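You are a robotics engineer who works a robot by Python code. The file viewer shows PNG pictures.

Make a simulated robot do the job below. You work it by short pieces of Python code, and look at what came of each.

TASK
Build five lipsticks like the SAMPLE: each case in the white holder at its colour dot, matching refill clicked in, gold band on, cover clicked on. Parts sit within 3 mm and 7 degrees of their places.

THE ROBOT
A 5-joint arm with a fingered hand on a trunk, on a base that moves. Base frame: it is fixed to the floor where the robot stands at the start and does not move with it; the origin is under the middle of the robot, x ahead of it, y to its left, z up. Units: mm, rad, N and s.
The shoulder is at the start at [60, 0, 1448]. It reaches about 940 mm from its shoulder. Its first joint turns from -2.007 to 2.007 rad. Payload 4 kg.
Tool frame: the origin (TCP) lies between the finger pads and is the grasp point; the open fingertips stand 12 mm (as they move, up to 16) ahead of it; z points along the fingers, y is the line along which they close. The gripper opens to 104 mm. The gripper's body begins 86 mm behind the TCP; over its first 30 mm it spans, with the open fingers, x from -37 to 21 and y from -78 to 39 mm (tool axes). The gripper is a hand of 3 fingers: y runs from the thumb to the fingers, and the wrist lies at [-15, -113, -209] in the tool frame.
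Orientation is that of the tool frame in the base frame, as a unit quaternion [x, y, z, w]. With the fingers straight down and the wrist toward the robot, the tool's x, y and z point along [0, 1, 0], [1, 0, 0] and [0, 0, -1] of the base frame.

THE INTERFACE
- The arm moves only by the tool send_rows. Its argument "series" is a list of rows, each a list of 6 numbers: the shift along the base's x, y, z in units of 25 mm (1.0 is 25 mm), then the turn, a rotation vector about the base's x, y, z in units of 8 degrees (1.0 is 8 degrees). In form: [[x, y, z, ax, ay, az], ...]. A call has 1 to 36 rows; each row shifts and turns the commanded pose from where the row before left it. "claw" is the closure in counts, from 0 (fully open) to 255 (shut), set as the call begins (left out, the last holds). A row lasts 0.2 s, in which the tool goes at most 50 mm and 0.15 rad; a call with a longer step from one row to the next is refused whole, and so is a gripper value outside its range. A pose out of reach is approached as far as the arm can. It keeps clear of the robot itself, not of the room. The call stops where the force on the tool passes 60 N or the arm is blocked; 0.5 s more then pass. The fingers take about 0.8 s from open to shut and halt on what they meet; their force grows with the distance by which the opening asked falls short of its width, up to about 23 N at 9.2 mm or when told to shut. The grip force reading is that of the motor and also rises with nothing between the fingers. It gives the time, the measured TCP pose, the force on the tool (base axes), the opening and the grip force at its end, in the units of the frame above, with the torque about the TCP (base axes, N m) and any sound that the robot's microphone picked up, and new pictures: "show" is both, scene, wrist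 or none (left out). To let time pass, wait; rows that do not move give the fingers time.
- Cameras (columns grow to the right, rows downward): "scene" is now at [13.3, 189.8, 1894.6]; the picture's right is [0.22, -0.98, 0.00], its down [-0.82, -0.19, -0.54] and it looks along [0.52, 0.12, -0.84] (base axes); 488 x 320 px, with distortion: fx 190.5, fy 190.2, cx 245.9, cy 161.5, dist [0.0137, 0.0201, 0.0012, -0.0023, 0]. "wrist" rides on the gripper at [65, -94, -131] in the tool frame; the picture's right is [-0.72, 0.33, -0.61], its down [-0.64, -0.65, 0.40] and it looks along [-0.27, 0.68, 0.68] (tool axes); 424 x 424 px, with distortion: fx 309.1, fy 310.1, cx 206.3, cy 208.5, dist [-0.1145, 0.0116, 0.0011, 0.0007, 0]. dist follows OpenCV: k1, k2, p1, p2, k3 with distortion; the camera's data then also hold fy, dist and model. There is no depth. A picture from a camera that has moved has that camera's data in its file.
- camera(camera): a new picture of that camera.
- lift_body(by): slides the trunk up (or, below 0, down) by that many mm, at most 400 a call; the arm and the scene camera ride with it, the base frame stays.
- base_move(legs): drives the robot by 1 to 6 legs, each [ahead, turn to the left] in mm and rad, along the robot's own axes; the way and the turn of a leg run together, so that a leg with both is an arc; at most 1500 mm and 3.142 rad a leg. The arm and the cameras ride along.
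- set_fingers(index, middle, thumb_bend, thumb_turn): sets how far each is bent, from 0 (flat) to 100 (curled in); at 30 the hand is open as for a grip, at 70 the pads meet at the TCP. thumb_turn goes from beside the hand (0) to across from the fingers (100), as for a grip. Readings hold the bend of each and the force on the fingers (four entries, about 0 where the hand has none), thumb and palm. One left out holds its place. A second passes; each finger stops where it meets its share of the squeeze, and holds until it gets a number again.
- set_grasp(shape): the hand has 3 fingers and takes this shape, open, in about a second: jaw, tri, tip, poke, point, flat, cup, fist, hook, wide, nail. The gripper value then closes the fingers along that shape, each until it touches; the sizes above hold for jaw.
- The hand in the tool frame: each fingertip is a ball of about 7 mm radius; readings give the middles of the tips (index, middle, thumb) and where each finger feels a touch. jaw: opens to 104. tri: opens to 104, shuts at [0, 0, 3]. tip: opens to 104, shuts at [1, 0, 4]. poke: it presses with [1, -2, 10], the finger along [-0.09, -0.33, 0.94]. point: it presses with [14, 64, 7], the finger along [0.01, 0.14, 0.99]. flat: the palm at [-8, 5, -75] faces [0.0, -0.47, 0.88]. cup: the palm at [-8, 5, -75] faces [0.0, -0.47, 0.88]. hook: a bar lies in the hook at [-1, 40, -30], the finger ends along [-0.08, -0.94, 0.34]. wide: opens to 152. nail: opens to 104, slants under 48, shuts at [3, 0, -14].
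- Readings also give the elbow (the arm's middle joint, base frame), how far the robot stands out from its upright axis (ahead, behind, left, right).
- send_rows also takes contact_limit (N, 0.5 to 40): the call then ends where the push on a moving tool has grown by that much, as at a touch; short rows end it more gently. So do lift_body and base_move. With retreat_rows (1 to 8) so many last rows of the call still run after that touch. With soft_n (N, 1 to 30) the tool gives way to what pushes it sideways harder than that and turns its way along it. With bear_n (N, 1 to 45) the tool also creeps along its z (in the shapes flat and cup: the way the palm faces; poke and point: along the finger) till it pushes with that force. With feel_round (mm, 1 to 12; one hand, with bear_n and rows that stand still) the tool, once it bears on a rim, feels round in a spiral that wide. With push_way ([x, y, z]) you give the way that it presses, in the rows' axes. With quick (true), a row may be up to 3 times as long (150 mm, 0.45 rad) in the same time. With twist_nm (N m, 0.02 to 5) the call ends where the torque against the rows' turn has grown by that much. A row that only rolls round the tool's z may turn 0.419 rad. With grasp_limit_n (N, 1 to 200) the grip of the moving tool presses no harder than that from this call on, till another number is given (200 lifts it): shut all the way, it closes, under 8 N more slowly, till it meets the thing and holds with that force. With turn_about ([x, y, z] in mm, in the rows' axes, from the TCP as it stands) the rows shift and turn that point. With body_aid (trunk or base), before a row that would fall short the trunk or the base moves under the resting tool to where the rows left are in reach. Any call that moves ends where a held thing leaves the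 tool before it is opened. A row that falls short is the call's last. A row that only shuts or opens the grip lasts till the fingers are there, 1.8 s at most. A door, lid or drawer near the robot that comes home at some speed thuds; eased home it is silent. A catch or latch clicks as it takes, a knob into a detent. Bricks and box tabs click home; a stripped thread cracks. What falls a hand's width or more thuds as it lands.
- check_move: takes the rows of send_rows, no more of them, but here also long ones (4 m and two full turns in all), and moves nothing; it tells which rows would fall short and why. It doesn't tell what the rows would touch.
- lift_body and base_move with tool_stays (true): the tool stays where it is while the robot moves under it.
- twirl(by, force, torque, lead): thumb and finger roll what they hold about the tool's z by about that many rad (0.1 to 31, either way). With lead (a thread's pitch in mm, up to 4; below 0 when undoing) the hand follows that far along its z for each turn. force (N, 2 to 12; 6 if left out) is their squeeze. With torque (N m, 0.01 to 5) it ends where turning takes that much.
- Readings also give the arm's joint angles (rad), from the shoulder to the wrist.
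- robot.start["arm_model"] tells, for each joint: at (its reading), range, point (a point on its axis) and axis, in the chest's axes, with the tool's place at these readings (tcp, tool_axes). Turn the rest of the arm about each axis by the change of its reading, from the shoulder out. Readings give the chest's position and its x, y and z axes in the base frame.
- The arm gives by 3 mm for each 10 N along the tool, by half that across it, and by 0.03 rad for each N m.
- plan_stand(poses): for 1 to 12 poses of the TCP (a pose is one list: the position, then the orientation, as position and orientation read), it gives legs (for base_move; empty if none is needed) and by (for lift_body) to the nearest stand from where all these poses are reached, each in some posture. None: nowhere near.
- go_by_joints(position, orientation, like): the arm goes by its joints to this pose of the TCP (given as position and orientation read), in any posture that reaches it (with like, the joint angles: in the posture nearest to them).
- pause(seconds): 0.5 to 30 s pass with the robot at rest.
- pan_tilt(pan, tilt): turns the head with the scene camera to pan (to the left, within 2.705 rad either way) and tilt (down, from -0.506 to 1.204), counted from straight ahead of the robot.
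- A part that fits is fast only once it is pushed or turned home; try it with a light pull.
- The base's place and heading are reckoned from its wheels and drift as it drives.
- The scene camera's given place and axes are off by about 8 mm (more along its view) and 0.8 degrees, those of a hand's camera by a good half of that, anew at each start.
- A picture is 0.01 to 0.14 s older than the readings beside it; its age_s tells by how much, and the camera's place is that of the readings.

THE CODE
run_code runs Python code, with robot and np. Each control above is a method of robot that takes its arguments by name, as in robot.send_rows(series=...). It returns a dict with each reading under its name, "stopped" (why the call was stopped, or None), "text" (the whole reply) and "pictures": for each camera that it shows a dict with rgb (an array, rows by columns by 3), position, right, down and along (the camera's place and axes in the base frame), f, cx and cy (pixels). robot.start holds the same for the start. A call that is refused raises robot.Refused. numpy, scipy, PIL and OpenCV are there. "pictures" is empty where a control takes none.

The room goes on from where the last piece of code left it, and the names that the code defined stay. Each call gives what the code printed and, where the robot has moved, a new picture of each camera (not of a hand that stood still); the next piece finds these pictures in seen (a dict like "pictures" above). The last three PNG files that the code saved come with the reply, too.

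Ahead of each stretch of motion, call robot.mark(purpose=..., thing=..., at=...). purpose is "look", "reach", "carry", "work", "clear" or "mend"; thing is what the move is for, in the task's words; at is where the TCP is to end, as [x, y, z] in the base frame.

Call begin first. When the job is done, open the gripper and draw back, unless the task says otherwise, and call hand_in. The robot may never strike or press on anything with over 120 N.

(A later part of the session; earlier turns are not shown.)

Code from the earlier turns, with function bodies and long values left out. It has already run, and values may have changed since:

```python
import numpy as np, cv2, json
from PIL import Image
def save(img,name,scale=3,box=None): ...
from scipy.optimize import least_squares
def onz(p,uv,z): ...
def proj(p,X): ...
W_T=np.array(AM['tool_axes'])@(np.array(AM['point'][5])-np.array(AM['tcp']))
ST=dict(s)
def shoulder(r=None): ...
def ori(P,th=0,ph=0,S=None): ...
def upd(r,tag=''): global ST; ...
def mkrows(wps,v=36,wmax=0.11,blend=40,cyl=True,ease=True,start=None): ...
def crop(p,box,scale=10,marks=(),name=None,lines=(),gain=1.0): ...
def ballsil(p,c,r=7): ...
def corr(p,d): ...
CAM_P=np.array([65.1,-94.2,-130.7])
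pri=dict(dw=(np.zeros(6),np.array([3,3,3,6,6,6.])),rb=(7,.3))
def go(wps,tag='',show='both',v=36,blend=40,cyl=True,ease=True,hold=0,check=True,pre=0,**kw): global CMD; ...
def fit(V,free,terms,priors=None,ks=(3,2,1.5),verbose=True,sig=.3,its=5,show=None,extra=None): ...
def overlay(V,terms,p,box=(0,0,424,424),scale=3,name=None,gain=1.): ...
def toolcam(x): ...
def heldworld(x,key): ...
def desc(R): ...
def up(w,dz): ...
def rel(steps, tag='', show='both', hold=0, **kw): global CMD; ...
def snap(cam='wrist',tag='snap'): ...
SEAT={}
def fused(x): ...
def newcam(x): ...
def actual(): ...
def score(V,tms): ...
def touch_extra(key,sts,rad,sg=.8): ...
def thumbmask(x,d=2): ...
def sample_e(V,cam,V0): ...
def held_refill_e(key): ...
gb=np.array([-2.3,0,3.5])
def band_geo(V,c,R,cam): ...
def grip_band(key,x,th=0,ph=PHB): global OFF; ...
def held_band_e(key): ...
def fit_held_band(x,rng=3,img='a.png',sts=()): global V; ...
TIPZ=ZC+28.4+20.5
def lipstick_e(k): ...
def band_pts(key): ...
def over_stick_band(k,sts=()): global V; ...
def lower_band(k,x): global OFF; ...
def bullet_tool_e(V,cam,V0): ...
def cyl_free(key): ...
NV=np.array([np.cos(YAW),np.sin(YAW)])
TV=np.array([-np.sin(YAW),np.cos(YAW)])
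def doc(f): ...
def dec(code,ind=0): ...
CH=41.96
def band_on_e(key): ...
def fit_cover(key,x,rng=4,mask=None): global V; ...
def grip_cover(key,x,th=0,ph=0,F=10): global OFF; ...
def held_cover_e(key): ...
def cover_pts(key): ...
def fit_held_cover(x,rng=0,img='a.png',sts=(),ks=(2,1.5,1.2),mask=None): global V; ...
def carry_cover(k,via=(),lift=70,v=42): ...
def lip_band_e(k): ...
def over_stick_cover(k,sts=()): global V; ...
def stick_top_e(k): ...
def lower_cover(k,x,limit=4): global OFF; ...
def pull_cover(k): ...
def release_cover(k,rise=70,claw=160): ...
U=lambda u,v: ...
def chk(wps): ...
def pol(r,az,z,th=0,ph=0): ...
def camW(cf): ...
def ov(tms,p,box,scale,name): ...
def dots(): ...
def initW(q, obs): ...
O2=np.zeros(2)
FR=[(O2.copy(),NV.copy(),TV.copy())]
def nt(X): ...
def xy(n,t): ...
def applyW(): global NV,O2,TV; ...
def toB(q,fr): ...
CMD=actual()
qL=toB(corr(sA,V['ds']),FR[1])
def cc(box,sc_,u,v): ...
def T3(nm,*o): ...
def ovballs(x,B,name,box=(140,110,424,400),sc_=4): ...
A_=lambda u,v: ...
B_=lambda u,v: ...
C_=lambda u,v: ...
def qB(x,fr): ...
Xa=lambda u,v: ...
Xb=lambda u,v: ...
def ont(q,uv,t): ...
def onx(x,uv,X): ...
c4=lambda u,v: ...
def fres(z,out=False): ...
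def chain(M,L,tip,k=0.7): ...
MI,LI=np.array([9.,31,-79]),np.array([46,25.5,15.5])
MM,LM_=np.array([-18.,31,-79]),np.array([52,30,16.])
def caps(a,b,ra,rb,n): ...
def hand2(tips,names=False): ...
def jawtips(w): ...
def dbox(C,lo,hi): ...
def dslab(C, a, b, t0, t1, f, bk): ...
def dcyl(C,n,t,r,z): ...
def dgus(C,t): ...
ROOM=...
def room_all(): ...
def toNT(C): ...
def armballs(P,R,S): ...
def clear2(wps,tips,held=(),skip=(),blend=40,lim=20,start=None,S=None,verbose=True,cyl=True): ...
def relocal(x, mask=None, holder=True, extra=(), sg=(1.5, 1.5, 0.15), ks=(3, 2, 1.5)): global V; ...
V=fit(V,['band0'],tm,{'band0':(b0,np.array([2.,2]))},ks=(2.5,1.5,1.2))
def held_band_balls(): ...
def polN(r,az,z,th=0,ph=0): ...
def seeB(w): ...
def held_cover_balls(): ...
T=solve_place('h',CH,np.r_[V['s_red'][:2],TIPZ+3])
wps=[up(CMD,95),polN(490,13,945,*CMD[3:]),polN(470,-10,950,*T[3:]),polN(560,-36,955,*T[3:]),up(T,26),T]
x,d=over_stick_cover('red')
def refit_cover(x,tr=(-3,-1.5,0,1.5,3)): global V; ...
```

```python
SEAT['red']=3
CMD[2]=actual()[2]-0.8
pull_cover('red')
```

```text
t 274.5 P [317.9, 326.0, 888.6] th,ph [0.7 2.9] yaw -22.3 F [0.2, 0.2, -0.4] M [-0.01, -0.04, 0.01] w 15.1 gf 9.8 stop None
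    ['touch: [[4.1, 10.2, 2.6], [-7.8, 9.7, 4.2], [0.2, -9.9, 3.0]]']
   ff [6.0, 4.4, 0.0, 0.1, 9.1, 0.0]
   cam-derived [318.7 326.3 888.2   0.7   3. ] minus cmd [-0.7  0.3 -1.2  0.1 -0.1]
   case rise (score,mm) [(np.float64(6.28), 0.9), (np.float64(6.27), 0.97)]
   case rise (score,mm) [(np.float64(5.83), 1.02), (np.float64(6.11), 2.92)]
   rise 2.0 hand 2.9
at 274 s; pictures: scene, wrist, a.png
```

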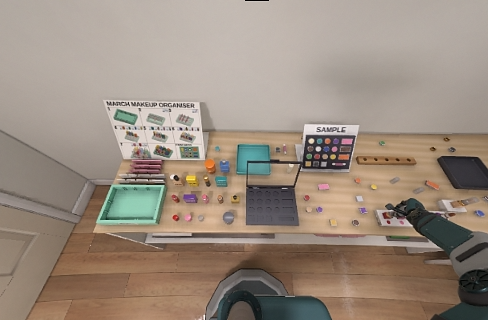

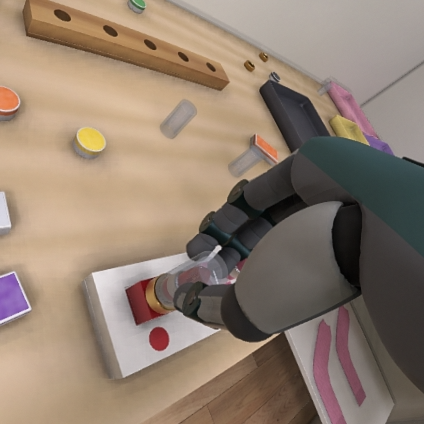

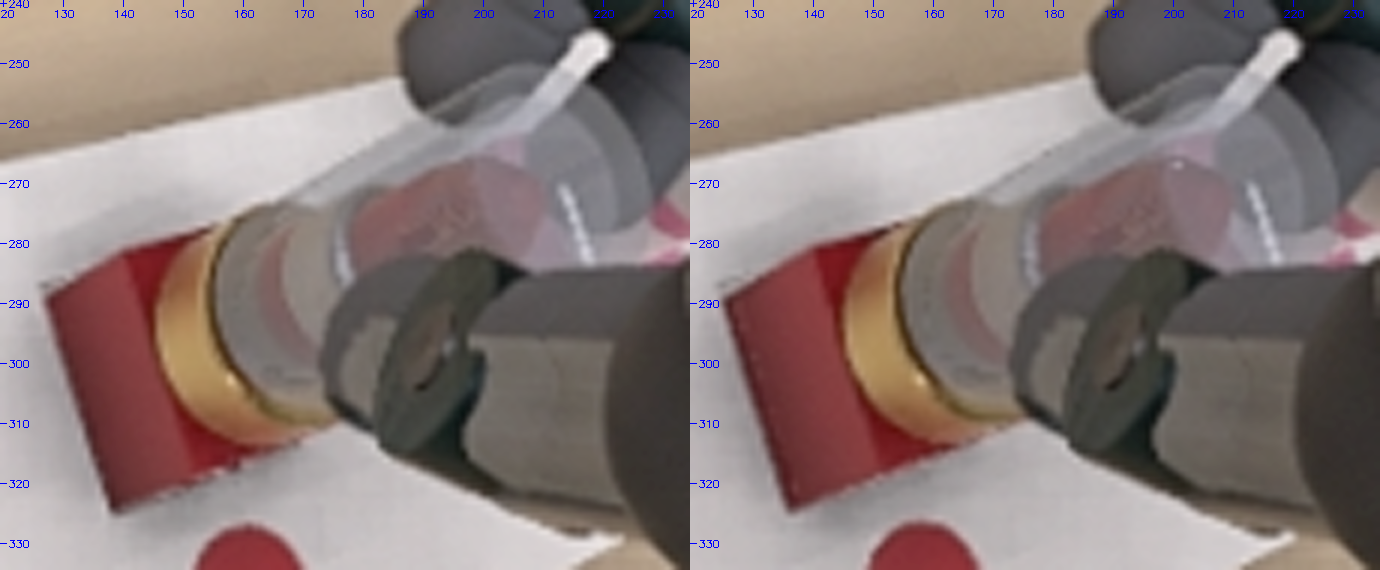

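```python
def ftip(F,b):
    x_=6 if F==0 else -11
    B_=[0,15,30,52,70,80,90,100]; Y=[105,84,59,31,7,0,-4,-4] if F==0 else [112,88,59.5,31,7,0,-4,-4]; Z=[-39,-12,3.5,4,4,-18,-42,-57] if F==0 else [-35,-9,4.5,4,4,-18,-42,-57]
    return [x_,np.interp(b,B_,Y),np.interp(b,B_,Z)]
TUCK=[6,-10,-30]
KEYS=['wall','board','foot','gusL','lid','cream','teal tray','applic','blackpan','bench','blue']
def evalcfg(tips,g,X,th,ph,ns,ts,Sz=None,BN=None,own=(),Dmax=688):
    S=np.array([ns,ts,1200.]); P=np.array(X,float)
    for i in range(4): R=ori(P,th,ph,S); P=np.array(X)-R@g
    Wp=P+R@W_T; hz=np.hypot(*(Wp-S)[:2])
    if hz>Dmax: return None
    S[2]=min(1450,Wp[2]+np.sqrt(Dmax**2-hz**2)) if Sz is None else Sz
    B,N=hand2(tips,True) if BN is None else BN
    A,D=armballs(P,R,S); C=np.vstack([P+B[:,:3]@R.T,A[:,:3]]); r=np.r_[B[:,3],A[:,3]]; N=np.array(N+['arm']*20)
    out={}
    for k in KEYS:
        e=ROOM[k](C)-r
        if k=='bench':
            for o_ in own: j=np.where(N==o_)[0][0]; e[j-2:j+1]=99
        j=e.argmin(); out[k]=(round(float(e[j]),1),str(N[j]))
    return out,P,R,S,D
import time; t0=time.time()
XB=np.array([866,425,809.]); best=[]
for F in (0,1):
    for b in (0,15,30,50,70):
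        tips=[ftip(0,b if F==0 else 95),ftip(1,b if F==1 else 95),TUCK]; BN=hand2(tips,True); g=np.array(tips[F]); J=chain(*( (MI,LI) if F==0 else (MM,LM_)),g); dd=(J[3]-J[2])/np.linalg.norm(J[3]-J[2])
        res=[]
        for ts in (800,860,920,980,1040):
            for th in range(-80,81,16):
                for ph in range(-40,51,10):
                    e=evalcfg(tips,g,XB,th,ph,115,ts,BN=BN,own=(('indextip','middletip')[F],))
                    if e is None: continue
                    o_,P,R,S,D=e; k=min(o_,key=lambda k:o_[k][0]); al=np.degrees(np.arcsin(-(R@dd)[2]))
                    res.append((o_[k][0],k,o_[k][1],ts,th,ph,round(S[2]),round(al)))
        res.sort(reverse=True); print(F,b,res[0],'| steep:',[r_ for r_ in res if r_[-1]>=50][:2])
print(time.time()-t0)
```

```text
0 0 (18.9, 'gusL', 'palm', 800, 32, -40, 1124, 60) | steep: [(18.9, 'gusL', 'palm', 800, 32, -40, 1124, 60), (11.9, 'bench', 'middle', 800, 32, -30, 1198, 59)]
0 15 (-3.9, 'gusL', 'index', 860, 48, -40, 1209, 41) | steep: [(-10.2, 'gusL', 'palm', 800, 32, -40, 1159, 55), (-10.4, 'gusL', 'palm', 860, 32, -20, 1136, 60)]
0 30 (-15.2, 'gusL', 'palm', 860, 48, -30, 1204, 43) | steep: [(-20.6, 'board', 'wrist', 860, 32, 0, 1199, 55), (-22.3, 'lid', 'arm', 920, 32, 0, 1060, 55)]
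0 50 (-17.7, 'gusL', 'thumb', 860, -48, 0, 1155, 35) | steep: [(-26.0, 'board', 'wrist', 860, -16, 20, 1166, 71), (-26.1, 'board', 'wrist', 860, -32, 10, 1135, 52)]
0 70 (-12.6, 'board', 'wrist', 800, -48, -30, 1128, 20) | steep: [(-27.8, 'board', 'wrist', 800, -32, 10, 1163, 52), (-28.0, 'board', 'wrist', 800, -32, 20, 1203, 55)]
1 0 (14.3, 'gusL', 'middle', 800, 32, -30, 1176, 54) | steep: [(14.3, 'gusL', 'middle', 800, 32, -30, 1176, 54), (11.8, 'gusL', 'middle', 860, 32, -20, 1141, 53)]
1 15 (-6.3, 'lid', 'arm', 920, 48, -30, 1074, 32) | steep: [(-6.5, 'gusL', 'palm', 860, 32, -10, 1189, 53), (-10.2, 'gusL', 'middle', 860, 32, 0, 1230, 54)]
1 30 (-16.0, 'gusL', 'palm', 860, 48, -20, 1198, 25) | steep: [(-17.3, 'board', 'wrist', 860, 16, 10, 1196, 65), (-20.7, 'lid', 'arm', 920, 16, 10, 1044, 65)]
1 50 (-13.1, 'gusL', 'thumb', 860, -48, -40, 1104, 1) | steep: [(-21.4, 'lid', 'arm', 800, -16, 20, 1242, 55), (-24.0, 'lid', 'arm', 860, 0, 20, 1164, 56)]
1 70 (-8.0, 'board', 'wrist', 800, -48, -10, 1182, 13) | steep: [(-32.2, 'lid', 'arm', 920, -16, 40, 1052, 63), (-32.3, 'lid', 'arm', 920, 0, 50, 1053, 75)]
6.457645893096924
at 274 s; pictures: none, as the robot has not moved
```

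```python
from scipy.optimize import minimize
def bestcfg(tip,XB,ns,tsfix=None,thumb=(0,-27,3),mid=(-9,-4,-47),x0s=((800,32,-35),(860,32,-20),(760,20,-45)),Szfix=None):
    tips=[list(tip),list(mid),list(thumb)]; BN=hand2(tips,True); g=np.array(tip,float); J=chain(MI,LI,g); dd=(J[3]-J[2])/np.linalg.norm(J[3]-J[2])
    def f(z,out=False):
        ts=z[0] if tsfix is None else tsfix
        e=evalcfg(tips,g,XB,z[1],z[2],ns,ts,BN=BN,own=('indextip',),Sz=Szfix)
        if e is None: return 1e3
        o_,P,R,S,D=e; al=np.degrees(np.arcsin(-(R@dd)[2])); v=np.array([a[0] for k,a in o_.items() if k!='bench'])
        if out: return dict(ts=round(ts),th=round(z[1],1),ph=round(z[2],1),Sz=round(S[2]),al=round(al),cl={k:a for k,a in o_.items() if a[0]<25})
        return -v.min()+0.5*max(0,52-al)+max(0,4-o_['bench'][0])+max(0,D-688)
    o=min((minimize(f,x0,method='Nelder-Mead',options=dict(initial_simplex=np.array(x0)+np.vstack([np.zeros(3),np.diag([30,6,6])]),maxfev=250)) for x0 in x0s),key=lambda o:o.fun)
    return f(o.x,True)
for tip in ((9,99,-25),(9,105,-36),(14,99,-25)):
    for ns in (90,115,140):
        print(tip,ns,bestcfg(tip,XB,ns))
```

```text
(9, 99, -25) 90 {'ts': 839, 'th': np.float64(36.9), 'ph': np.float64(-32.5), 'Sz': 1039, 'al': 51, 'cl': {'board': (19.5, 'wrist'), 'foot': (21.3, 'middle'), 'gusL': (7.4, 'palm'), 'lid': (7.4, 'arm'), 'bench': (16.4, 'middle')}}
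(9, 99, -25) 115 {'ts': 881, 'th': np.float64(37.4), 'ph': np.float64(-34.0), 'Sz': 1049, 'al': 51, 'cl': {'wall': (20.0, 'thumbtip'), 'foot': (24.3, 'middle'), 'gusL': (10.8, 'palm'), 'lid': (10.9, 'arm'), 'bench': (17.2, 'middle')}}
(9, 99, -25) 140 {'ts': 916, 'th': np.float64(36.6), 'ph': np.float64(-34.0), 'Sz': 1033, 'al': 52, 'cl': {'wall': (13.6, 'thumbtip'), 'gusL': (13.6, 'palm'), 'lid': (13.6, 'arm'), 'bench': (17.8, 'middle')}}
(9, 105, -36) 90 {'ts': 816, 'th': np.float64(37.0), 'ph': np.float64(-35.8), 'Sz': 1091, 'al': 52, 'cl': {'wall': (20.7, 'thumbtip'), 'gusL': (16.6, 'palm'), 'lid': (16.7, 'arm'), 'bench': (14.6, 'middle')}}
(9, 105, -36) 115 {'ts': 863, 'th': np.float64(35.9), 'ph': np.float64(-31.8), 'Sz': 1106, 'al': 53, 'cl': {'wall': (21.6, 'thumbtip'), 'foot': (24.1, 'middle'), 'gusL': (19.9, 'palm'), 'lid': (19.9, 'arm'), 'bench': (11.5, 'middle')}}
(9, 105, -36) 140 {'ts': 902, 'th': np.float64(35.5), 'ph': np.float64(-28.3), 'Sz': 1133, 'al': 52, 'cl': {'wall': (22.5, 'thumbtip'), 'foot': (22.4, 'middle'), 'gusL': (22.4, 'palm'), 'lid': (23.9, 'arm'), 'bench': (8.4, 'middle')}}
(14, 99, -25) 90 {'ts': 843, 'th': np.float64(38.6), 'ph': np.float64(-37.7), 'Sz': 1066, 'al': 47, 'cl': {'wall': (23.5, 'thumbtip'), 'board': (23.3, 'wrist'), 'foot': (21.1, 'middle'), 'gusL': (8.8, 'palm'), 'lid': (8.8, 'arm'), 'bench': (15.9, 'middle')}}
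(14, 99, -25) 115 {'ts': 882, 'th': np.float64(38.5), 'ph': np.float64(-40.5), 'Sz': 1060, 'al': 48, 'cl': {'wall': (11.9, 'thumbtip'), 'gusL': (11.9, 'palm'), 'lid': (11.9, 'arm'), 'bench': (17.3, 'index')}}
(14, 99, -25) 140 {'ts': 905, 'th': np.float64(34.4), 'ph': np.float64(-36.3), 'Sz': 1022, 'al': 51, 'cl': {'wall': (13.0, 'thumbtip'), 'gusL': (13.0, 'palm'), 'lid': (16.1, 'arm'), 'bench': (18.2, 'index')}}
at 274 s; pictures: none, as the robot has not moved
```

```python
w0=up(CMD,-3.5); w1=up(w0,50)
hb=ST['robot x, y, heading'][2]
def polB(r,az,z,th=0,ph=0):
    S=shoulder(); a=np.radians(az)+ST['robot x, y, heading'][2]; return np.r_[S[0]+r*np.cos(a),S[1]+r*np.sin(a),z,th,ph]
wT=polB(620,6,1130,36,-30)
wps=[w1,polB(680,35,1010,10,-5),wT]
clear2(wps,jawtips(38),start=w0,blend=30,skip=('bench',))
rows=mkrows(wps,v=45,blend=30,start=CMD); print(len(rows),robot.check_move(series=rows)['text'])
R=ori(wT[:3],36,-30); print('wrist',R@W_T,'tip',R@np.array([9,99,-25]),'cam',R@CAM_P)
```

```text
clearance {'stick_pink': (11.7, 'middle'), 'stick_red': (8.0, 'thumbtip')}
21 every row is in reach
fingertips at the last pose, as now bent (base frame): [[-2.0, 33.0, 1126.0], [-12.0, 44.0, 1115.0], [7.0, 60.0, 1134.0]]
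wrist [-105.1866394   110.02988736  183.61413892] tip [-58.14537271 -82.63703369 -17.24054222] cam [-15.25329991  41.91706247 167.94176585]
at 274 s; pictures: scene, wrist
```

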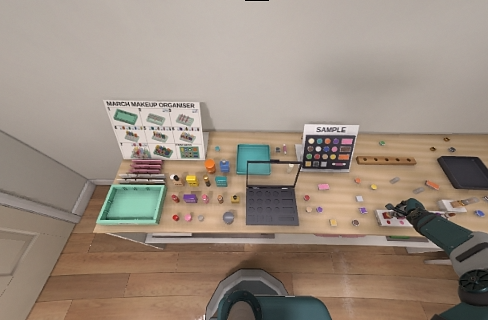

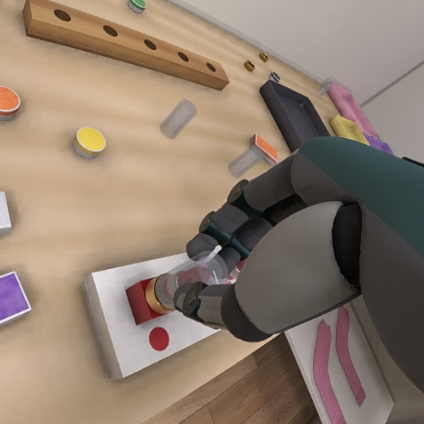

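```python
wT=polB(620,4,1150,36,-30)
robot.mark(purpose='clear',thing='finished red lipstick',at=wT[:3].round(1).tolist())
rel([(0,0,-2),(0,0,-1.5)],'down_red',show='none')
go([w1,polB(680,35,1015,10,-5),wT],'rel_red',pre=1,claw=160,v=45,blend=30,show='none')
robot.mark(purpose='reach',thing='gold band behind the SAMPLE board',at=np.r_[xy(866,425),830].round(1).tolist())
r=upd(robot.set_fingers(index=0,middle=92),'flat_index'); print(r['text'])
```

```text
t 275.1 P [320.0, 326.8, 886.2] th,ph [0.8 3. ] yaw -22.2 F [-0.5, -0.3, -0.7] M [-0.02, -0.01, 0.03] w 15.1 gf 9.9 stop None
    ['touch: [[3.1, 10.0, 3.3], [-8.1, 10.0, 4.0], [-0.1, -9.8, 2.5]]']
   ff [5.9, 4.5, 0.1, 0.0, 9.2, 0.0]
t 281.1 P [-19.3, 35.5, 1150.2] th,ph [ 35.9 -30.5] yaw -141.2 F [0.4, 0.9, -0.6] M [0.0, 0.0, 0.03] w 39.9 gf 0.0 stop None
clock: 282.4
position: [-19.8, 35.5, 1150.3]
orientation: [0.863, -0.323, 0.376, -0.097]
ft_force: [-0.5, 1.1, -0.6]
mean force: [-0.1, -0.13, 0.02]
moment: [-0.04, -0.02, -0.01]
gripper_width: 62.2
finger_force: 0.0
shape: fingers
bend: [38.0, 73.0, 54.0, 100.0]
finger forces: [0.0, 0.0, 0.0, 0.0, 0.0, 0.0]
fingertips: [[7.9, 49.3, 2.6], [-10.7, 5.9, -5.5], [-0.5, -26.8, 2.6]]
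joint angles: [-0.005, 0.442, 0.0, 1.838, 0.0, 0.225, 1.412]
elbow: [-262.0, 410.2, 1536.1]
trunk travel left (down, up): [-759.0, 231.0]
robot x, y, heading: [-368.5, 622.5, -1.1]
stands out: [721.0, 286.0, 326.0, 326.0]
chest position: [-367.5, 621.4, 1245.9]
chest axes: [[0.4582, -0.8889, 0.0], [0.8889, 0.4582, -0.0001], [0.0001, 0.0, 1.0]]
head pan, tilt: [1.573, 1.051]
at 282 s; pictures: scene, wrist
```

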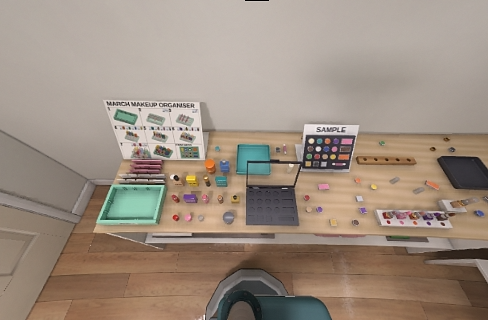

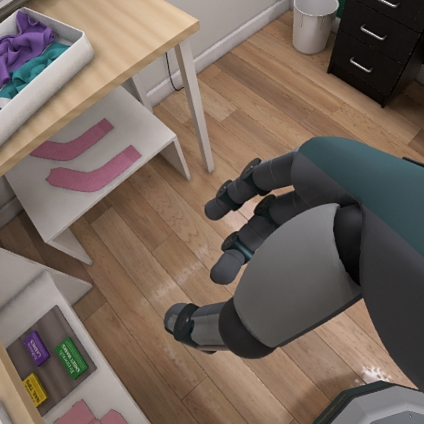

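```python
r=robot.camera(camera='wrist'); print(r['text'][:900])
```

```text
taken
at 282 s; pictures: none, as the robot has not moved
```

```python
bc=nt(ST['robot x, y, heading']); hd=np.degrees(ST['robot x, y, heading'][2]-np.arctan2(NV[1],NV[0])); print(bc,hd)
r=upd(robot.base_move(legs=[[float(-(870-bc[1])),0],[0,float(np.radians(-hd))]]),'drive_turn')
print(r['text'])
r=upd(robot.pan_tilt(pan=-0.35,tilt=1.0),'pan_fwd')
save(r['pictures']['scene']['rgb'],'a.png',3)
print(nt(np.array(r['robot x, y, heading'])), nt(shoulder()), np.degrees(ST['robot x, y, heading'][2]-np.arctan2(NV[1],NV[0])))
```

```text
[-54.3 709.1] -90.0206561474993
clock: 288.2
position: [166.6, 1070.7, 1150.6]
orientation: [0.852, 0.351, 0.209, -0.327]
ft_force: [0.1, -0.8, -0.6]
moment: [0.01, 0.0, -0.01]
gripper_width: 104.6
finger_force: 0.1
shape: fingers
bend: [5.0, 92.0, 58.0, 100.0]
finger forces: [0.0, 0.0, 0.0, 0.1, 0.0, 0.0]
fingertips: [[10.4, 89.7, -17.2], [-9.0, -12.4, -43.0], [-0.5, -26.8, 2.6]]
joint angles: [-0.007, 0.443, 0.0, 1.838, 0.0, 0.225, 1.412]
elbow: [-224.7, 859.2, 1534.5]
trunk travel left (down, up): [-759.0, 231.0]
robot x, y, heading: [-441.1, 763.0, 0.411]
stands out: [734.0, 286.0, 326.0, 326.0]
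chest position: [-441.1, 764.0, 1245.5]
chest axes: [[0.9186, 0.3953, 0.0], [-0.3953, 0.9186, -0.0001], [0.0, 0.0001, 1.0]]
head pan, tilt: [1.573, 1.051]
[-55.2 867.3] [  5.1 864.2] -3.446733303231889
at 291 s; pictures: scene, wrist, a.png
```

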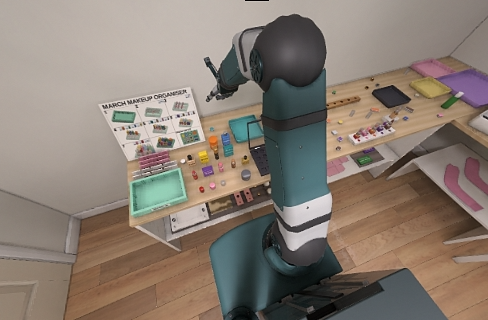

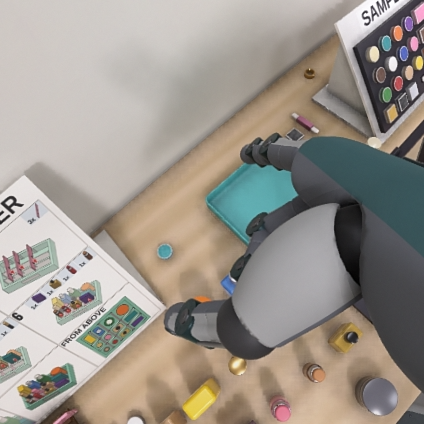

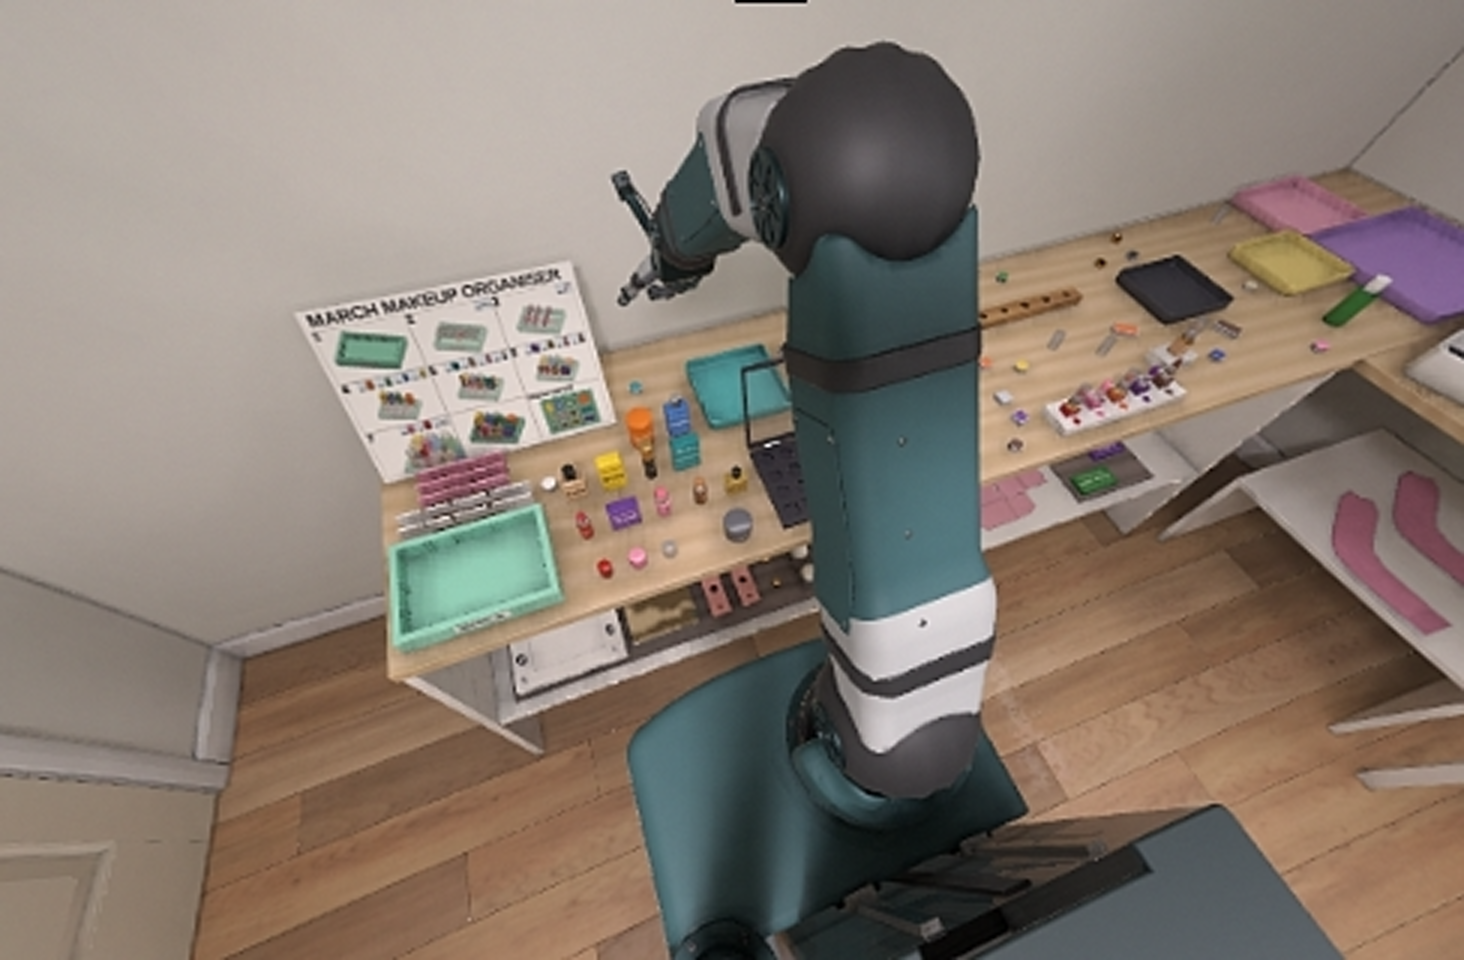

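```python
print(ST['bend'],ST['fingertips'])
x5=newcam(snap('wrist')); s5=snap('scene')
crop(x5['p'],(270,0,424,170),7,name='a.png',gain=1.2)
sB=s5['p']; scf=camW(lambda V: corr(sB,V['ds']))
D_=dots(); V['W']=np.zeros(3)
crop(sB,(320,85,420,155),12,name='b.png',marks=[proj(corr(sB,V['ds']),d)[0] for d in D_.values()])
```

```text
[5.0, 92.0, 58.0, 100.0] [[10.7, 91.6, -19.0], [-9.0, -12.4, -43.0], [-0.5, -26.8, 2.6]]
at 291 s; pictures: a.png, b.png
```

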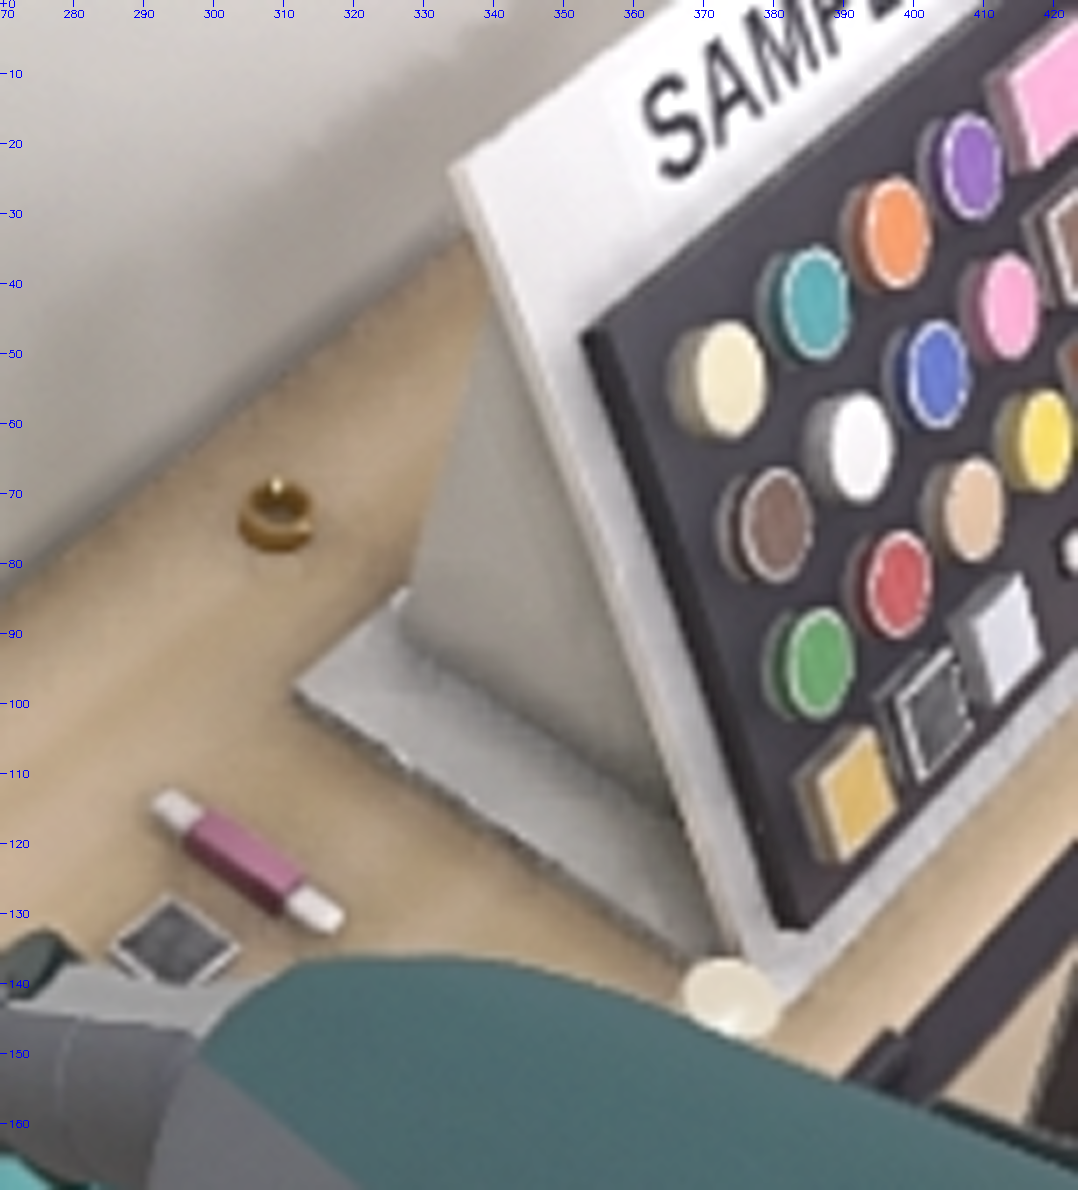

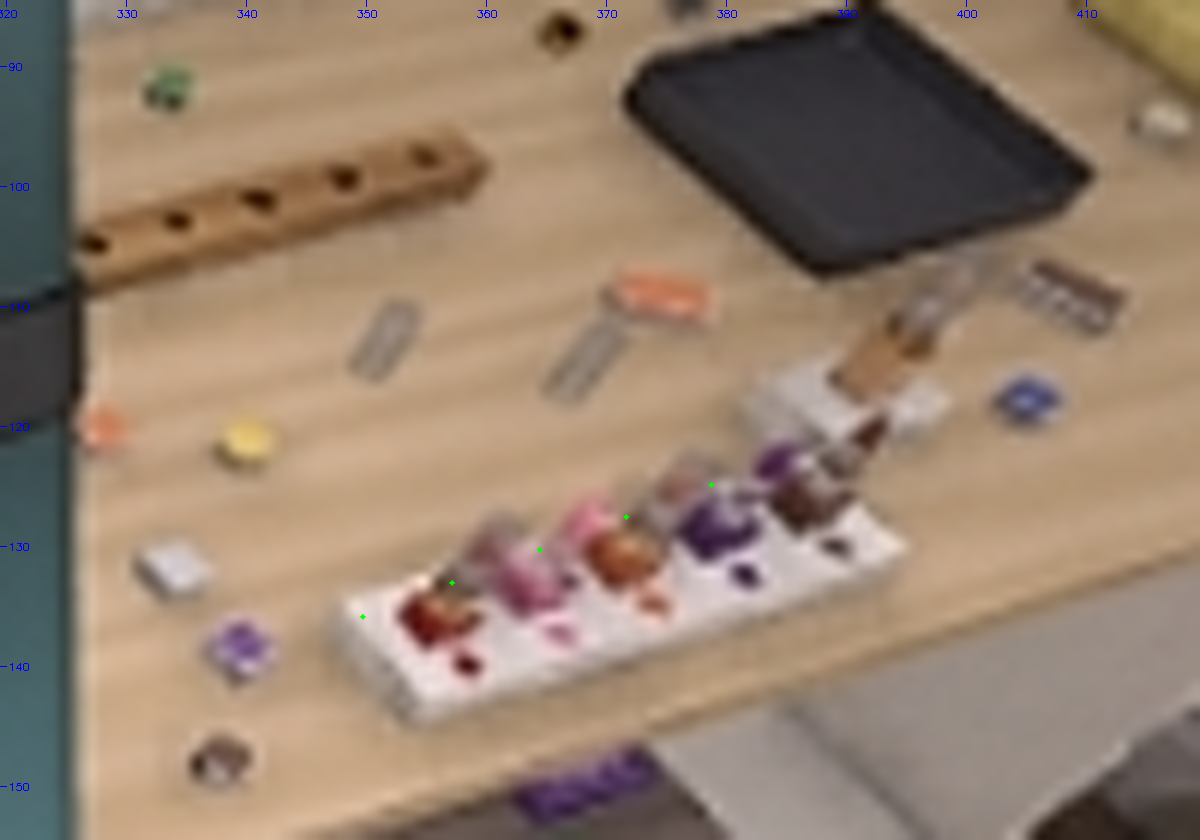

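```python
c7=lambda u,v: cc((270,0),7,u,v)
pts_s=[(D_[k],np.array(u)) for k,u in zip(['red','pink','orange','purple','brown'],[(358.3,139.8),(366.2,137.3),(373.8,134.8),(381.5,132.3),(389,129.9)])]
B3=lambda n,t,z: np.r_[xy(n,t),z]
pts_w=[(B3(820.5,482,806),c7(293,688)),(B3(804.5,483.2,992.3),c7(452,168)),(B3(785.9,580.5,809),c7(172,945)),(B3(649.2,536.3,871),c7(730,995))]
def fitW(sets,w0):
    def f(w):
        U_=dict(V); U_['W']=w; e=[]
        for cf,pts,sg in sets:
            q=camW(cf)(U_)
            for X,u in pts: e+=list((proj(q,X)[0]-u)/sg)
        return np.array(e)
    o=least_squares(f,w0); print(o.x.round(2),(o.fun).round(1)); return o.x
w=fitW([(lambda V:corr(sB,V['ds']),pts_s,0.6),(x5['cf'],pts_w,1.2)],np.zeros(3))
V['W']=w; applyW(); FR.append((O2.copy(),NV.copy(),TV.copy()))
print('base',nt(ST['robot x, y, heading']),'shoulder',nt(shoulder()),'heading',np.degrees(ST['robot x, y, heading'][2]-np.arctan2(NV[1],NV[0])))
q5=toB(x5['cf'](V),FR[-1])
print('band',onz(q5,c7(277,515),805).round(1),'gusset base',onz(q5,c7(398,628),806).round(1),onz(q5,c7(665,810),806).round(1),'foot',onz(q5,c7(293,688),806).round(1))
print('wall',[onz(q5,c7(*u),800).round(1) for u in ((5,605),(250,412),(465,240))],onz(q5,np.array([150,196.]),800).round(1))
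tg=onz(q5,c7(398,628),806)[1]; print('gusset edge',ont(q5,c7(488,320),tg).round(1),'board corner',ont(q5,c7(450,172),483).round(1))
print('applicator',onz(q5,c7(160,800),805).round(1),onz(q5,c7(340,922),805).round(1),'pan',[onz(q5,c7(*u),809).round(0) for u in ((172,898),(110,947),(237,945))])
```

```text
[-32.77 -43.82  -3.08] [-0.7  0.1 -0.8  0.1 -0.5  0.  -0.6  0.1 -0.6  0.  -1.1 -0.   1.9 -1.6 -1.5 -0.4  2.   0.6]
base [-52.4 867.1] shoulder [  8.  867.3] heading -0.36987352687958164
band [867.6 426.1 805. ] gusset base [810.6 439.7 806. ] [712.5 442.8 806. ] foot [818.6 480.2 806. ]
wall [array([908. , 508.3, 800. ]), array([906.4, 389.9, 800. ]), array([906.5, 271.2, 800. ])] [891.6 863.1 800. ]
gusset edge [809.8 439.7 918.6] board corner [808. 483. 986.]
applicator [820.2 539.1 805. ] [755.2 538.1 805. ] pan [array([793., 567., 809.]), array([795., 591., 809.]), array([770., 567., 809.])]
at 291 s; pictures: none, as the robot has not moved
```

```python
ROOM['gusL']=lambda C:dgus(C,438.5)
ROOM['applic']=lambda C:dbox(C,(752,533,790),(822,545,809)); ROOM['blackpan']=lambda C:dbox(C,(769,566,790),(796,592,810))
XB=np.array([867.6,426.1,810])
for tip,mid in (((10.5,90.6,-18),(-9,-12.4,-43)),((11,96,-25),(-9,-12.4,-43)),((11,100,-30),(-9,-12.4,-43))):
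    for ns in (115,130,150):
        print(tip,ns,bestcfg(tip,XB,ns,tsfix=867,mid=mid))
    print(tip,'free t',bestcfg(tip,XB,120,mid=mid))
```

```text
(10.5, 90.6, -18) 115 {'ts': 867, 'th': np.float64(37.8), 'ph': np.float64(-21.4), 'Sz': 1180, 'al': 51, 'cl': {'board': (15.7, 'wrist'), 'foot': (8.9, 'middle'), 'gusL': (8.9, 'palm'), 'lid': (11.3, 'arm'), 'applic': (22.3, 'middle'), 'bench': (10.8, 'middle')}}
(10.5, 90.6, -18) 130 {'ts': 867, 'th': np.float64(37.2), 'ph': np.float64(-21.2), 'Sz': 1219, 'al': 52, 'cl': {'board': (16.1, 'wrist'), 'foot': (9.1, 'middle'), 'gusL': (9.1, 'palm'), 'lid': (18.6, 'arm'), 'applic': (22.4, 'middle'), 'bench': (11.0, 'middle')}}
(10.5, 90.6, -18) 150 {'ts': 867, 'th': np.float64(38.3), 'ph': np.float64(-22.0), 'Sz': 1266, 'al': 51, 'cl': {'board': (18.7, 'wrist'), 'foot': (10.2, 'middle'), 'gusL': (10.2, 'palm'), 'lid': (23.3, 'arm'), 'applic': (22.4, 'middle'), 'bench': (10.9, 'middle')}}
(10.5, 90.6, -18) free t {'ts': 895, 'th': np.float64(36.9), 'ph': np.float64(-22.9), 'Sz': 1120, 'al': 52, 'cl': {'board': (18.5, 'wrist'), 'foot': (12.2, 'middle'), 'gusL': (9.9, 'palm'), 'lid': (10.0, 'arm'), 'applic': (24.6, 'middle'), 'bench': (12.6, 'middle')}}
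(11, 96, -25) 115 {'ts': 867, 'th': np.float64(36.6), 'ph': np.float64(-25.2), 'Sz': 1155, 'al': 52, 'cl': {'board': (22.1, 'wrist'), 'foot': (15.1, 'middle'), 'gusL': (15.1, 'palm'), 'lid': (15.8, 'arm'), 'applic': (22.1, 'middle'), 'bench': (11.0, 'middle')}}
(11, 96, -25) 130 {'ts': 867, 'th': np.float64(36.6), 'ph': np.float64(-26.2), 'Sz': 1199, 'al': 52, 'cl': {'board': (23.1, 'wrist'), 'foot': (16.5, 'middle'), 'gusL': (15.5, 'palm'), 'lid': (24.8, 'arm'), 'applic': (24.0, 'middle'), 'bench': (12.0, 'middle')}}
(11, 96, -25) 150 {'ts': 867, 'th': np.float64(36.1), 'ph': np.float64(-34.4), 'Sz': 1223, 'al': 52, 'cl': {'wall': (18.0, 'thumbtip'), 'board': (24.8, 'wrist'), 'gusL': (16.1, 'palm'), 'bench': (19.3, 'middle')}}
(11, 96, -25) free t {'ts': 884, 'th': np.float64(36.6), 'ph': np.float64(-29.8), 'Sz': 1096, 'al': 52, 'cl': {'foot': (21.0, 'middle'), 'gusL': (16.2, 'palm'), 'lid': (16.3, 'arm'), 'bench': (15.0, 'middle')}}
(11, 100, -30) 115 {'ts': 867, 'th': np.float64(35.5), 'ph': np.float64(-28.7), 'Sz': 1119, 'al': 53, 'cl': {'foot': (20.5, 'middle'), 'gusL': (20.2, 'palm'), 'lid': (20.2, 'arm'), 'bench': (12.9, 'middle')}}
(11, 100, -30) 130 {'ts': 867, 'th': np.float64(36.7), 'ph': np.float64(-31.8), 'Sz': 1175, 'al': 52, 'cl': {'wall': (22.6, 'thumbtip'), 'foot': (24.3, 'middle'), 'gusL': (21.1, 'index'), 'bench': (15.0, 'middle')}}
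(11, 100, -30) 150 {'ts': 867, 'th': np.float64(36.0), 'ph': np.float64(-31.0), 'Sz': 1231, 'al': 53, 'cl': {'wall': (23.0, 'thumbtip'), 'foot': (24.1, 'middle'), 'gusL': (21.6, 'palm'), 'bench': (14.7, 'middle')}}
(11, 100, -30) free t {'ts': 873, 'th': np.float64(36.7), 'ph': np.float64(-32.3), 'Sz': 1113, 'al': 52, 'cl': {'wall': (21.2, 'thumbtip'), 'gusL': (21.2, 'palm'), 'lid': (21.3, 'arm'), 'bench': (15.5, 'middle')}}
at 291 s; pictures: none, as the robot has not moved
```

```python
P,R=fused(x5); B=hand2(ST['fingertips']); A,D=armballs(P,R,shoulder()); print(D,ST['elbow'],A[11])
qs=corr(sB,V['ds']); C=np.vstack([np.c_[P+B[:,:3]@R.T,B[:,3]],A[:12]])
def sil(q,b):
    u=ballsil(q,b[:3],b[3]); return proj(q,u) if u.shape[1]==3 else u
Image.fromarray(np.hstack([crop(sB,(195,10,275,110),8,gain=1.4),crop(sB,(195,10,275,110),8,gain=1.4,lines=[sil(qs,b) for b in C])])).save('a.png')
def bestcfg(tip,XB,ns,tsfix=None,thumb=(0,-27,3),mid=(-9,-4,-47),x0s=((800,32,-35),(860,32,-20),(860,48,-35)),Szfix=None,almin=52):
    tips=[list(tip),list(mid),list(thumb)]; BN=hand2(tips,True); g=np.array(tip,float); J=chain(MI,LI,g); dd=(J[3]-J[2])/np.linalg.norm(J[3]-J[2])
    def f(z,out=False):
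        ts=z[0] if tsfix is None else tsfix
        e=evalcfg(tips,g,XB,z[1],z[2],ns,ts,BN=BN,own=('indextip',),Sz=Szfix,Dmax=684)
        if e is None: return 1e3
        o_,P,R,S,D=e; al=np.degrees(np.arcsin(-(R@dd)[2])); v=np.array([a[0]+(6 if k=='foot' else 0) for k,a in o_.items() if k!='bench'])
        if out: return dict(ts=round(ts),th=round(float(z[1]),1),ph=round(float(z[2]),1),Sz=round(S[2]),D=round(D),al=round(al),cl={k:a for k,a in o_.items() if a[0]<25})
        return -v.min()+1.5*max(0,almin-al)+2*max(0,6-o_['bench'][0])+max(0,D-684)
    o=min((minimize(f,x0,method='Nelder-Mead',options=dict(initial_simplex=np.array(x0)+np.vstack([np.zeros(3),np.diag([30,6,6])]),maxfev=250)) for x0 in x0s),key=lambda o:o.fun)
    return f(o.x,True)
for al in (50,45,40,35):
    for ns in (118,130):
        print(al,ns,bestcfg((10.5,90.6,-18),XB,ns,tsfix=867,mid=(-9,-12.4,-43),almin=al))
```

```text
480.80954785675004 [-224.7, 859.2, 1534.5] [-222.00680095  859.3345586  1536.22358978   46.        ]
50 118 {'ts': 867, 'th': 38.5, 'ph': -20.2, 'Sz': 1183, 'D': 684, 'al': 50, 'cl': {'board': (16.6, 'wrist'), 'foot': (7.3, 'middle'), 'gusL': (9.5, 'index'), 'lid': (10.4, 'arm'), 'applic': (19.9, 'thumb'), 'bench': (9.4, 'middle')}}
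50 130 {'ts': 867, 'th': 38.8, 'ph': -20.9, 'Sz': 1214, 'D': 684, 'al': 50, 'cl': {'board': (17.7, 'wrist'), 'foot': (8.3, 'middle'), 'gusL': (9.9, 'index'), 'lid': (15.5, 'arm'), 'applic': (21.0, 'middle'), 'bench': (9.7, 'middle')}}
45 118 {'ts': 867, 'th': 42.1, 'ph': -34.7, 'Sz': 1164, 'D': 684, 'al': 46, 'cl': {'wall': (24.9, 'thumbtip'), 'board': (21.4, 'wrist'), 'foot': (20.0, 'middle'), 'gusL': (10.0, 'index'), 'lid': (15.4, 'arm'), 'bench': (17.1, 'middle')}}
45 130 {'ts': 867, 'th': 41.9, 'ph': -33.1, 'Sz': 1202, 'D': 684, 'al': 47, 'cl': {'board': (21.8, 'wrist'), 'foot': (19.2, 'middle'), 'gusL': (10.3, 'palm'), 'lid': (20.7, 'arm'), 'bench': (16.2, 'middle')}}
40 118 {'ts': 867, 'th': 42.1, 'ph': -34.2, 'Sz': 1165, 'D': 684, 'al': 46, 'cl': {'board': (21.3, 'wrist'), 'foot': (19.7, 'middle'), 'gusL': (10.0, 'index'), 'lid': (15.2, 'arm'), 'bench': (16.7, 'middle')}}
40 130 {'ts': 867, 'th': 42.0, 'ph': -34.0, 'Sz': 1201, 'D': 684, 'al': 46, 'cl': {'board': (22.0, 'wrist'), 'foot': (19.8, 'middle'), 'gusL': (10.3, 'palm'), 'lid': (21.0, 'arm'), 'bench': (16.7, 'middle')}}
35 118 {'ts': 867, 'th': 42.1, 'ph': -34.2, 'Sz': 1165, 'D': 684, 'al': 46, 'cl': {'board': (21.3, 'wrist'), 'foot': (19.7, 'middle'), 'gusL': (10.0, 'index'), 'lid': (15.2, 'arm'), 'bench': (16.7, 'middle')}}
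35 130 {'ts': 867, 'th': 42.0, 'ph': -34.0, 'Sz': 1201, 'D': 684, 'al': 46, 'cl': {'board': (22.0, 'wrist'), 'foot': (19.8, 'middle'), 'gusL': (10.3, 'palm'), 'lid': (21.0, 'arm'), 'bench': (16.7, 'middle')}}
at 291 s; pictures: a.png
```

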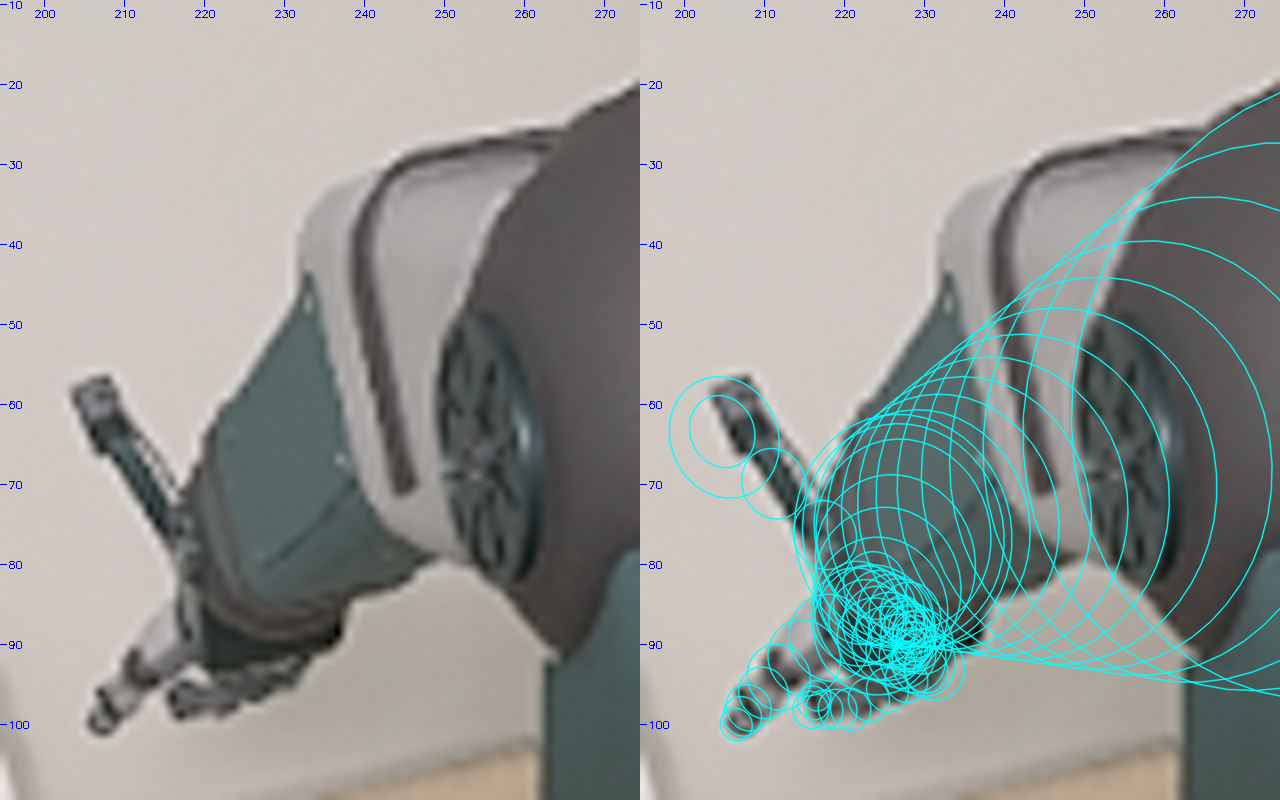

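```python
qB2=toB(corr(sB,V['ds']),FR[-1]); print(qB2['position'],qL['position'])
for z in (250,300,350,400):
    print(z,[onz(qB2,U(*u),z)[:2].round() for u in ((502,722),(800,615),(1180,478))],[onz(qL,U(*u),z)[:2].round() for u in ((437,727),(900,735),(1355,748))])
TIP=np.array([10.5,90.6,-18]); TIPS=[list(TIP),[-9,-12.4,-43],[-0.5,-26.8,2.6]]; BN=hand2(TIPS,True)
for X,th,ph in (([867.6,426,810],42,-32),([867.6,426,830],42,-32),([868,460,832],42,-32),([865,500,835],42,-30),([860,560,840],40,-30),([868,470,810],42,-32),([864,530,810],40,-30),([841,595,810],36,-28),([850,620,880],38,-30),([820,700,920],36,-30)):
    o_,P,R,S,D=evalcfg(TIPS,TIP,np.array(X,float),th,ph,120,867,Sz=1160,BN=BN,own=('indextip',),Dmax=700)
    print(X,round(D),{k:a for k,a in o_.items() if a[0]<22})
```

```text
[ -36.2165437  1006.02422066 1680.60657847] [ 196.84407368  762.37762644 1676.60456043]
250 [array([ 404., 1407.]), array([395., 652.]), array([ 391., -600.])] [array([ 381., 1432.]), array([366., 373.]), array([ 368., -631.])]
300 [array([ 389., 1393.]), array([380., 665.]), array([ 376., -544.])] [array([ 375., 1409.]), array([361., 387.]), array([ 362., -582.])]
350 [array([ 374., 1379.]), array([365., 677.]), array([ 361., -488.])] [array([ 368., 1385.]), array([355., 401.]), array([ 356., -533.])]
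400 [array([ 358., 1365.]), array([350., 689.]), array([ 347., -432.])] [array([ 362., 1362.]), array([349., 414.]), array([ 350., -484.])]
[867.6, 426, 810] 680 {'board': (21.1, 'wrist'), 'foot': (18.1, 'middle'), 'gusL': (9.8, 'index'), 'lid': (15.3, 'arm'), 'bench': (15.4, 'middle')}
[867.6, 426, 830] 675 {'board': (13.9, 'palm'), 'gusL': (9.8, 'index')}
[868, 460, 832] 659 {}
[865, 500, 835] 636 {}
[860, 560, 840] 611 {}
[868, 470, 810] 659 {'lid': (20.4, 'arm'), 'applic': (13.6, 'middle'), 'bench': (15.4, 'middle')}
[864, 530, 810] 633 {'teal tray': (15.6, 'middle'), 'bench': (15.6, 'middle')}
[841, 595, 810] 595 {'lid': (21.6, 'arm'), 'teal tray': (-10.8, 'middle'), 'bench': (17.2, 'middle')}
[850, 620, 880] 578 {}
[820, 700, 920] 529 {}
at 291 s; pictures: none, as the robot has not moved
```

```python
JT=jawtips(34); BJ=hand2(JT,True)
for n_ in (850,845,840,835):
    row=[]
    for t_ in (500,520,540,560,580,600):
        bb=[]
        for th in (0,6):
            w_=[]
            for dz in (0,40,100):
                e=evalcfg(JT,gb,np.array([n_,t_,809.+dz]),th,0,120,867,Sz=1160,BN=BJ,Dmax=720)
                o_=e[0]; o_.pop('bench'); k=min(o_,key=lambda k:o_[k][0]); w_.append((o_[k][0],k[:5],o_[k][1][:6],th,round(e[4])))
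            bb.append(min(w_))
        row.append((t_,)+max(bb))
    print(n_,row)
for X in ([868,470,810],[865,510,810],[855,550,810],[843,575,810],[840,590,810]):
    res=[]
    for th in range(0,46,5):
        for ph in range(-55,-19,5):
            o_,P,R,S,D=evalcfg(TIPS,TIP,np.array(X,float),th,ph,120,867,Sz=1160,BN=BN,own=('indextip',),Dmax=760)
            k=min(o_,key=lambda k:o_[k][0]); 
            if D<686: res.append((o_[k][0],k,o_[k][1],th,ph))
    res.sort(reverse=True); print(X,res[:4])
```

```text
850 [(500, 1.8, 'board', 'wrist', 0, 710), (520, 1.0, 'appli', 'thumbt', 6, 705), (540, 5.6, 'appli', 'thumbt', 6, 697), (560, 9.8, 'wall', 'index', 6, 676), (580, 9.4, 'wall', 'index', 6, 668), (600, 6.5, 'teal ', 'thumb', 6, 675)]
845 [(500, 2.0, 'board', 'wrist', 0, 706), (520, -3.9, 'appli', 'thumbt', 6, 701), (540, 3.2, 'appli', 'thumbt', 6, 692), (560, 14.8, 'wall', 'index', 6, 671), (580, 14.5, 'wall', 'index', 6, 664), (600, 4.1, 'teal ', 'thumb', 0, 673)]
840 [(500, 1.8, 'board', 'palm', 0, 701), (520, -7.3, 'appli', 'thumbt', 6, 696), (540, 2.6, 'appli', 'thumbt', 6, 688), (560, 13.2, 'black', 'thumb', 6, 680), (580, 13.2, 'black', 'thumb', 6, 673), (600, 2.3, 'teal ', 'thumb', 0, 669)]
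835 [(500, -0.9, 'board', 'palm', 0, 697), (520, -7.3, 'appli', 'thumbt', 6, 692), (540, 2.6, 'appli', 'thumbt', 6, 683), (560, 8.8, 'black', 'thumb', 6, 675), (580, 8.9, 'black', 'thumb', 6, 668), (600, 2.1, 'teal ', 'thumb', 0, 664)]
Traceback (most recent call last):
  File "code165", line 18, in <module>
    o_,P,R,S,D=evalcfg(TIPS,TIP,np.array(X,float),th,ph,120,867,Sz=1160,BN=BN,own=('indextip',),Dmax=760)
    ^^^^^^^^^^
TypeError: cannot unpack non-iterable NoneType object
at 291 s; pictures: none, as the robot has not moved
```

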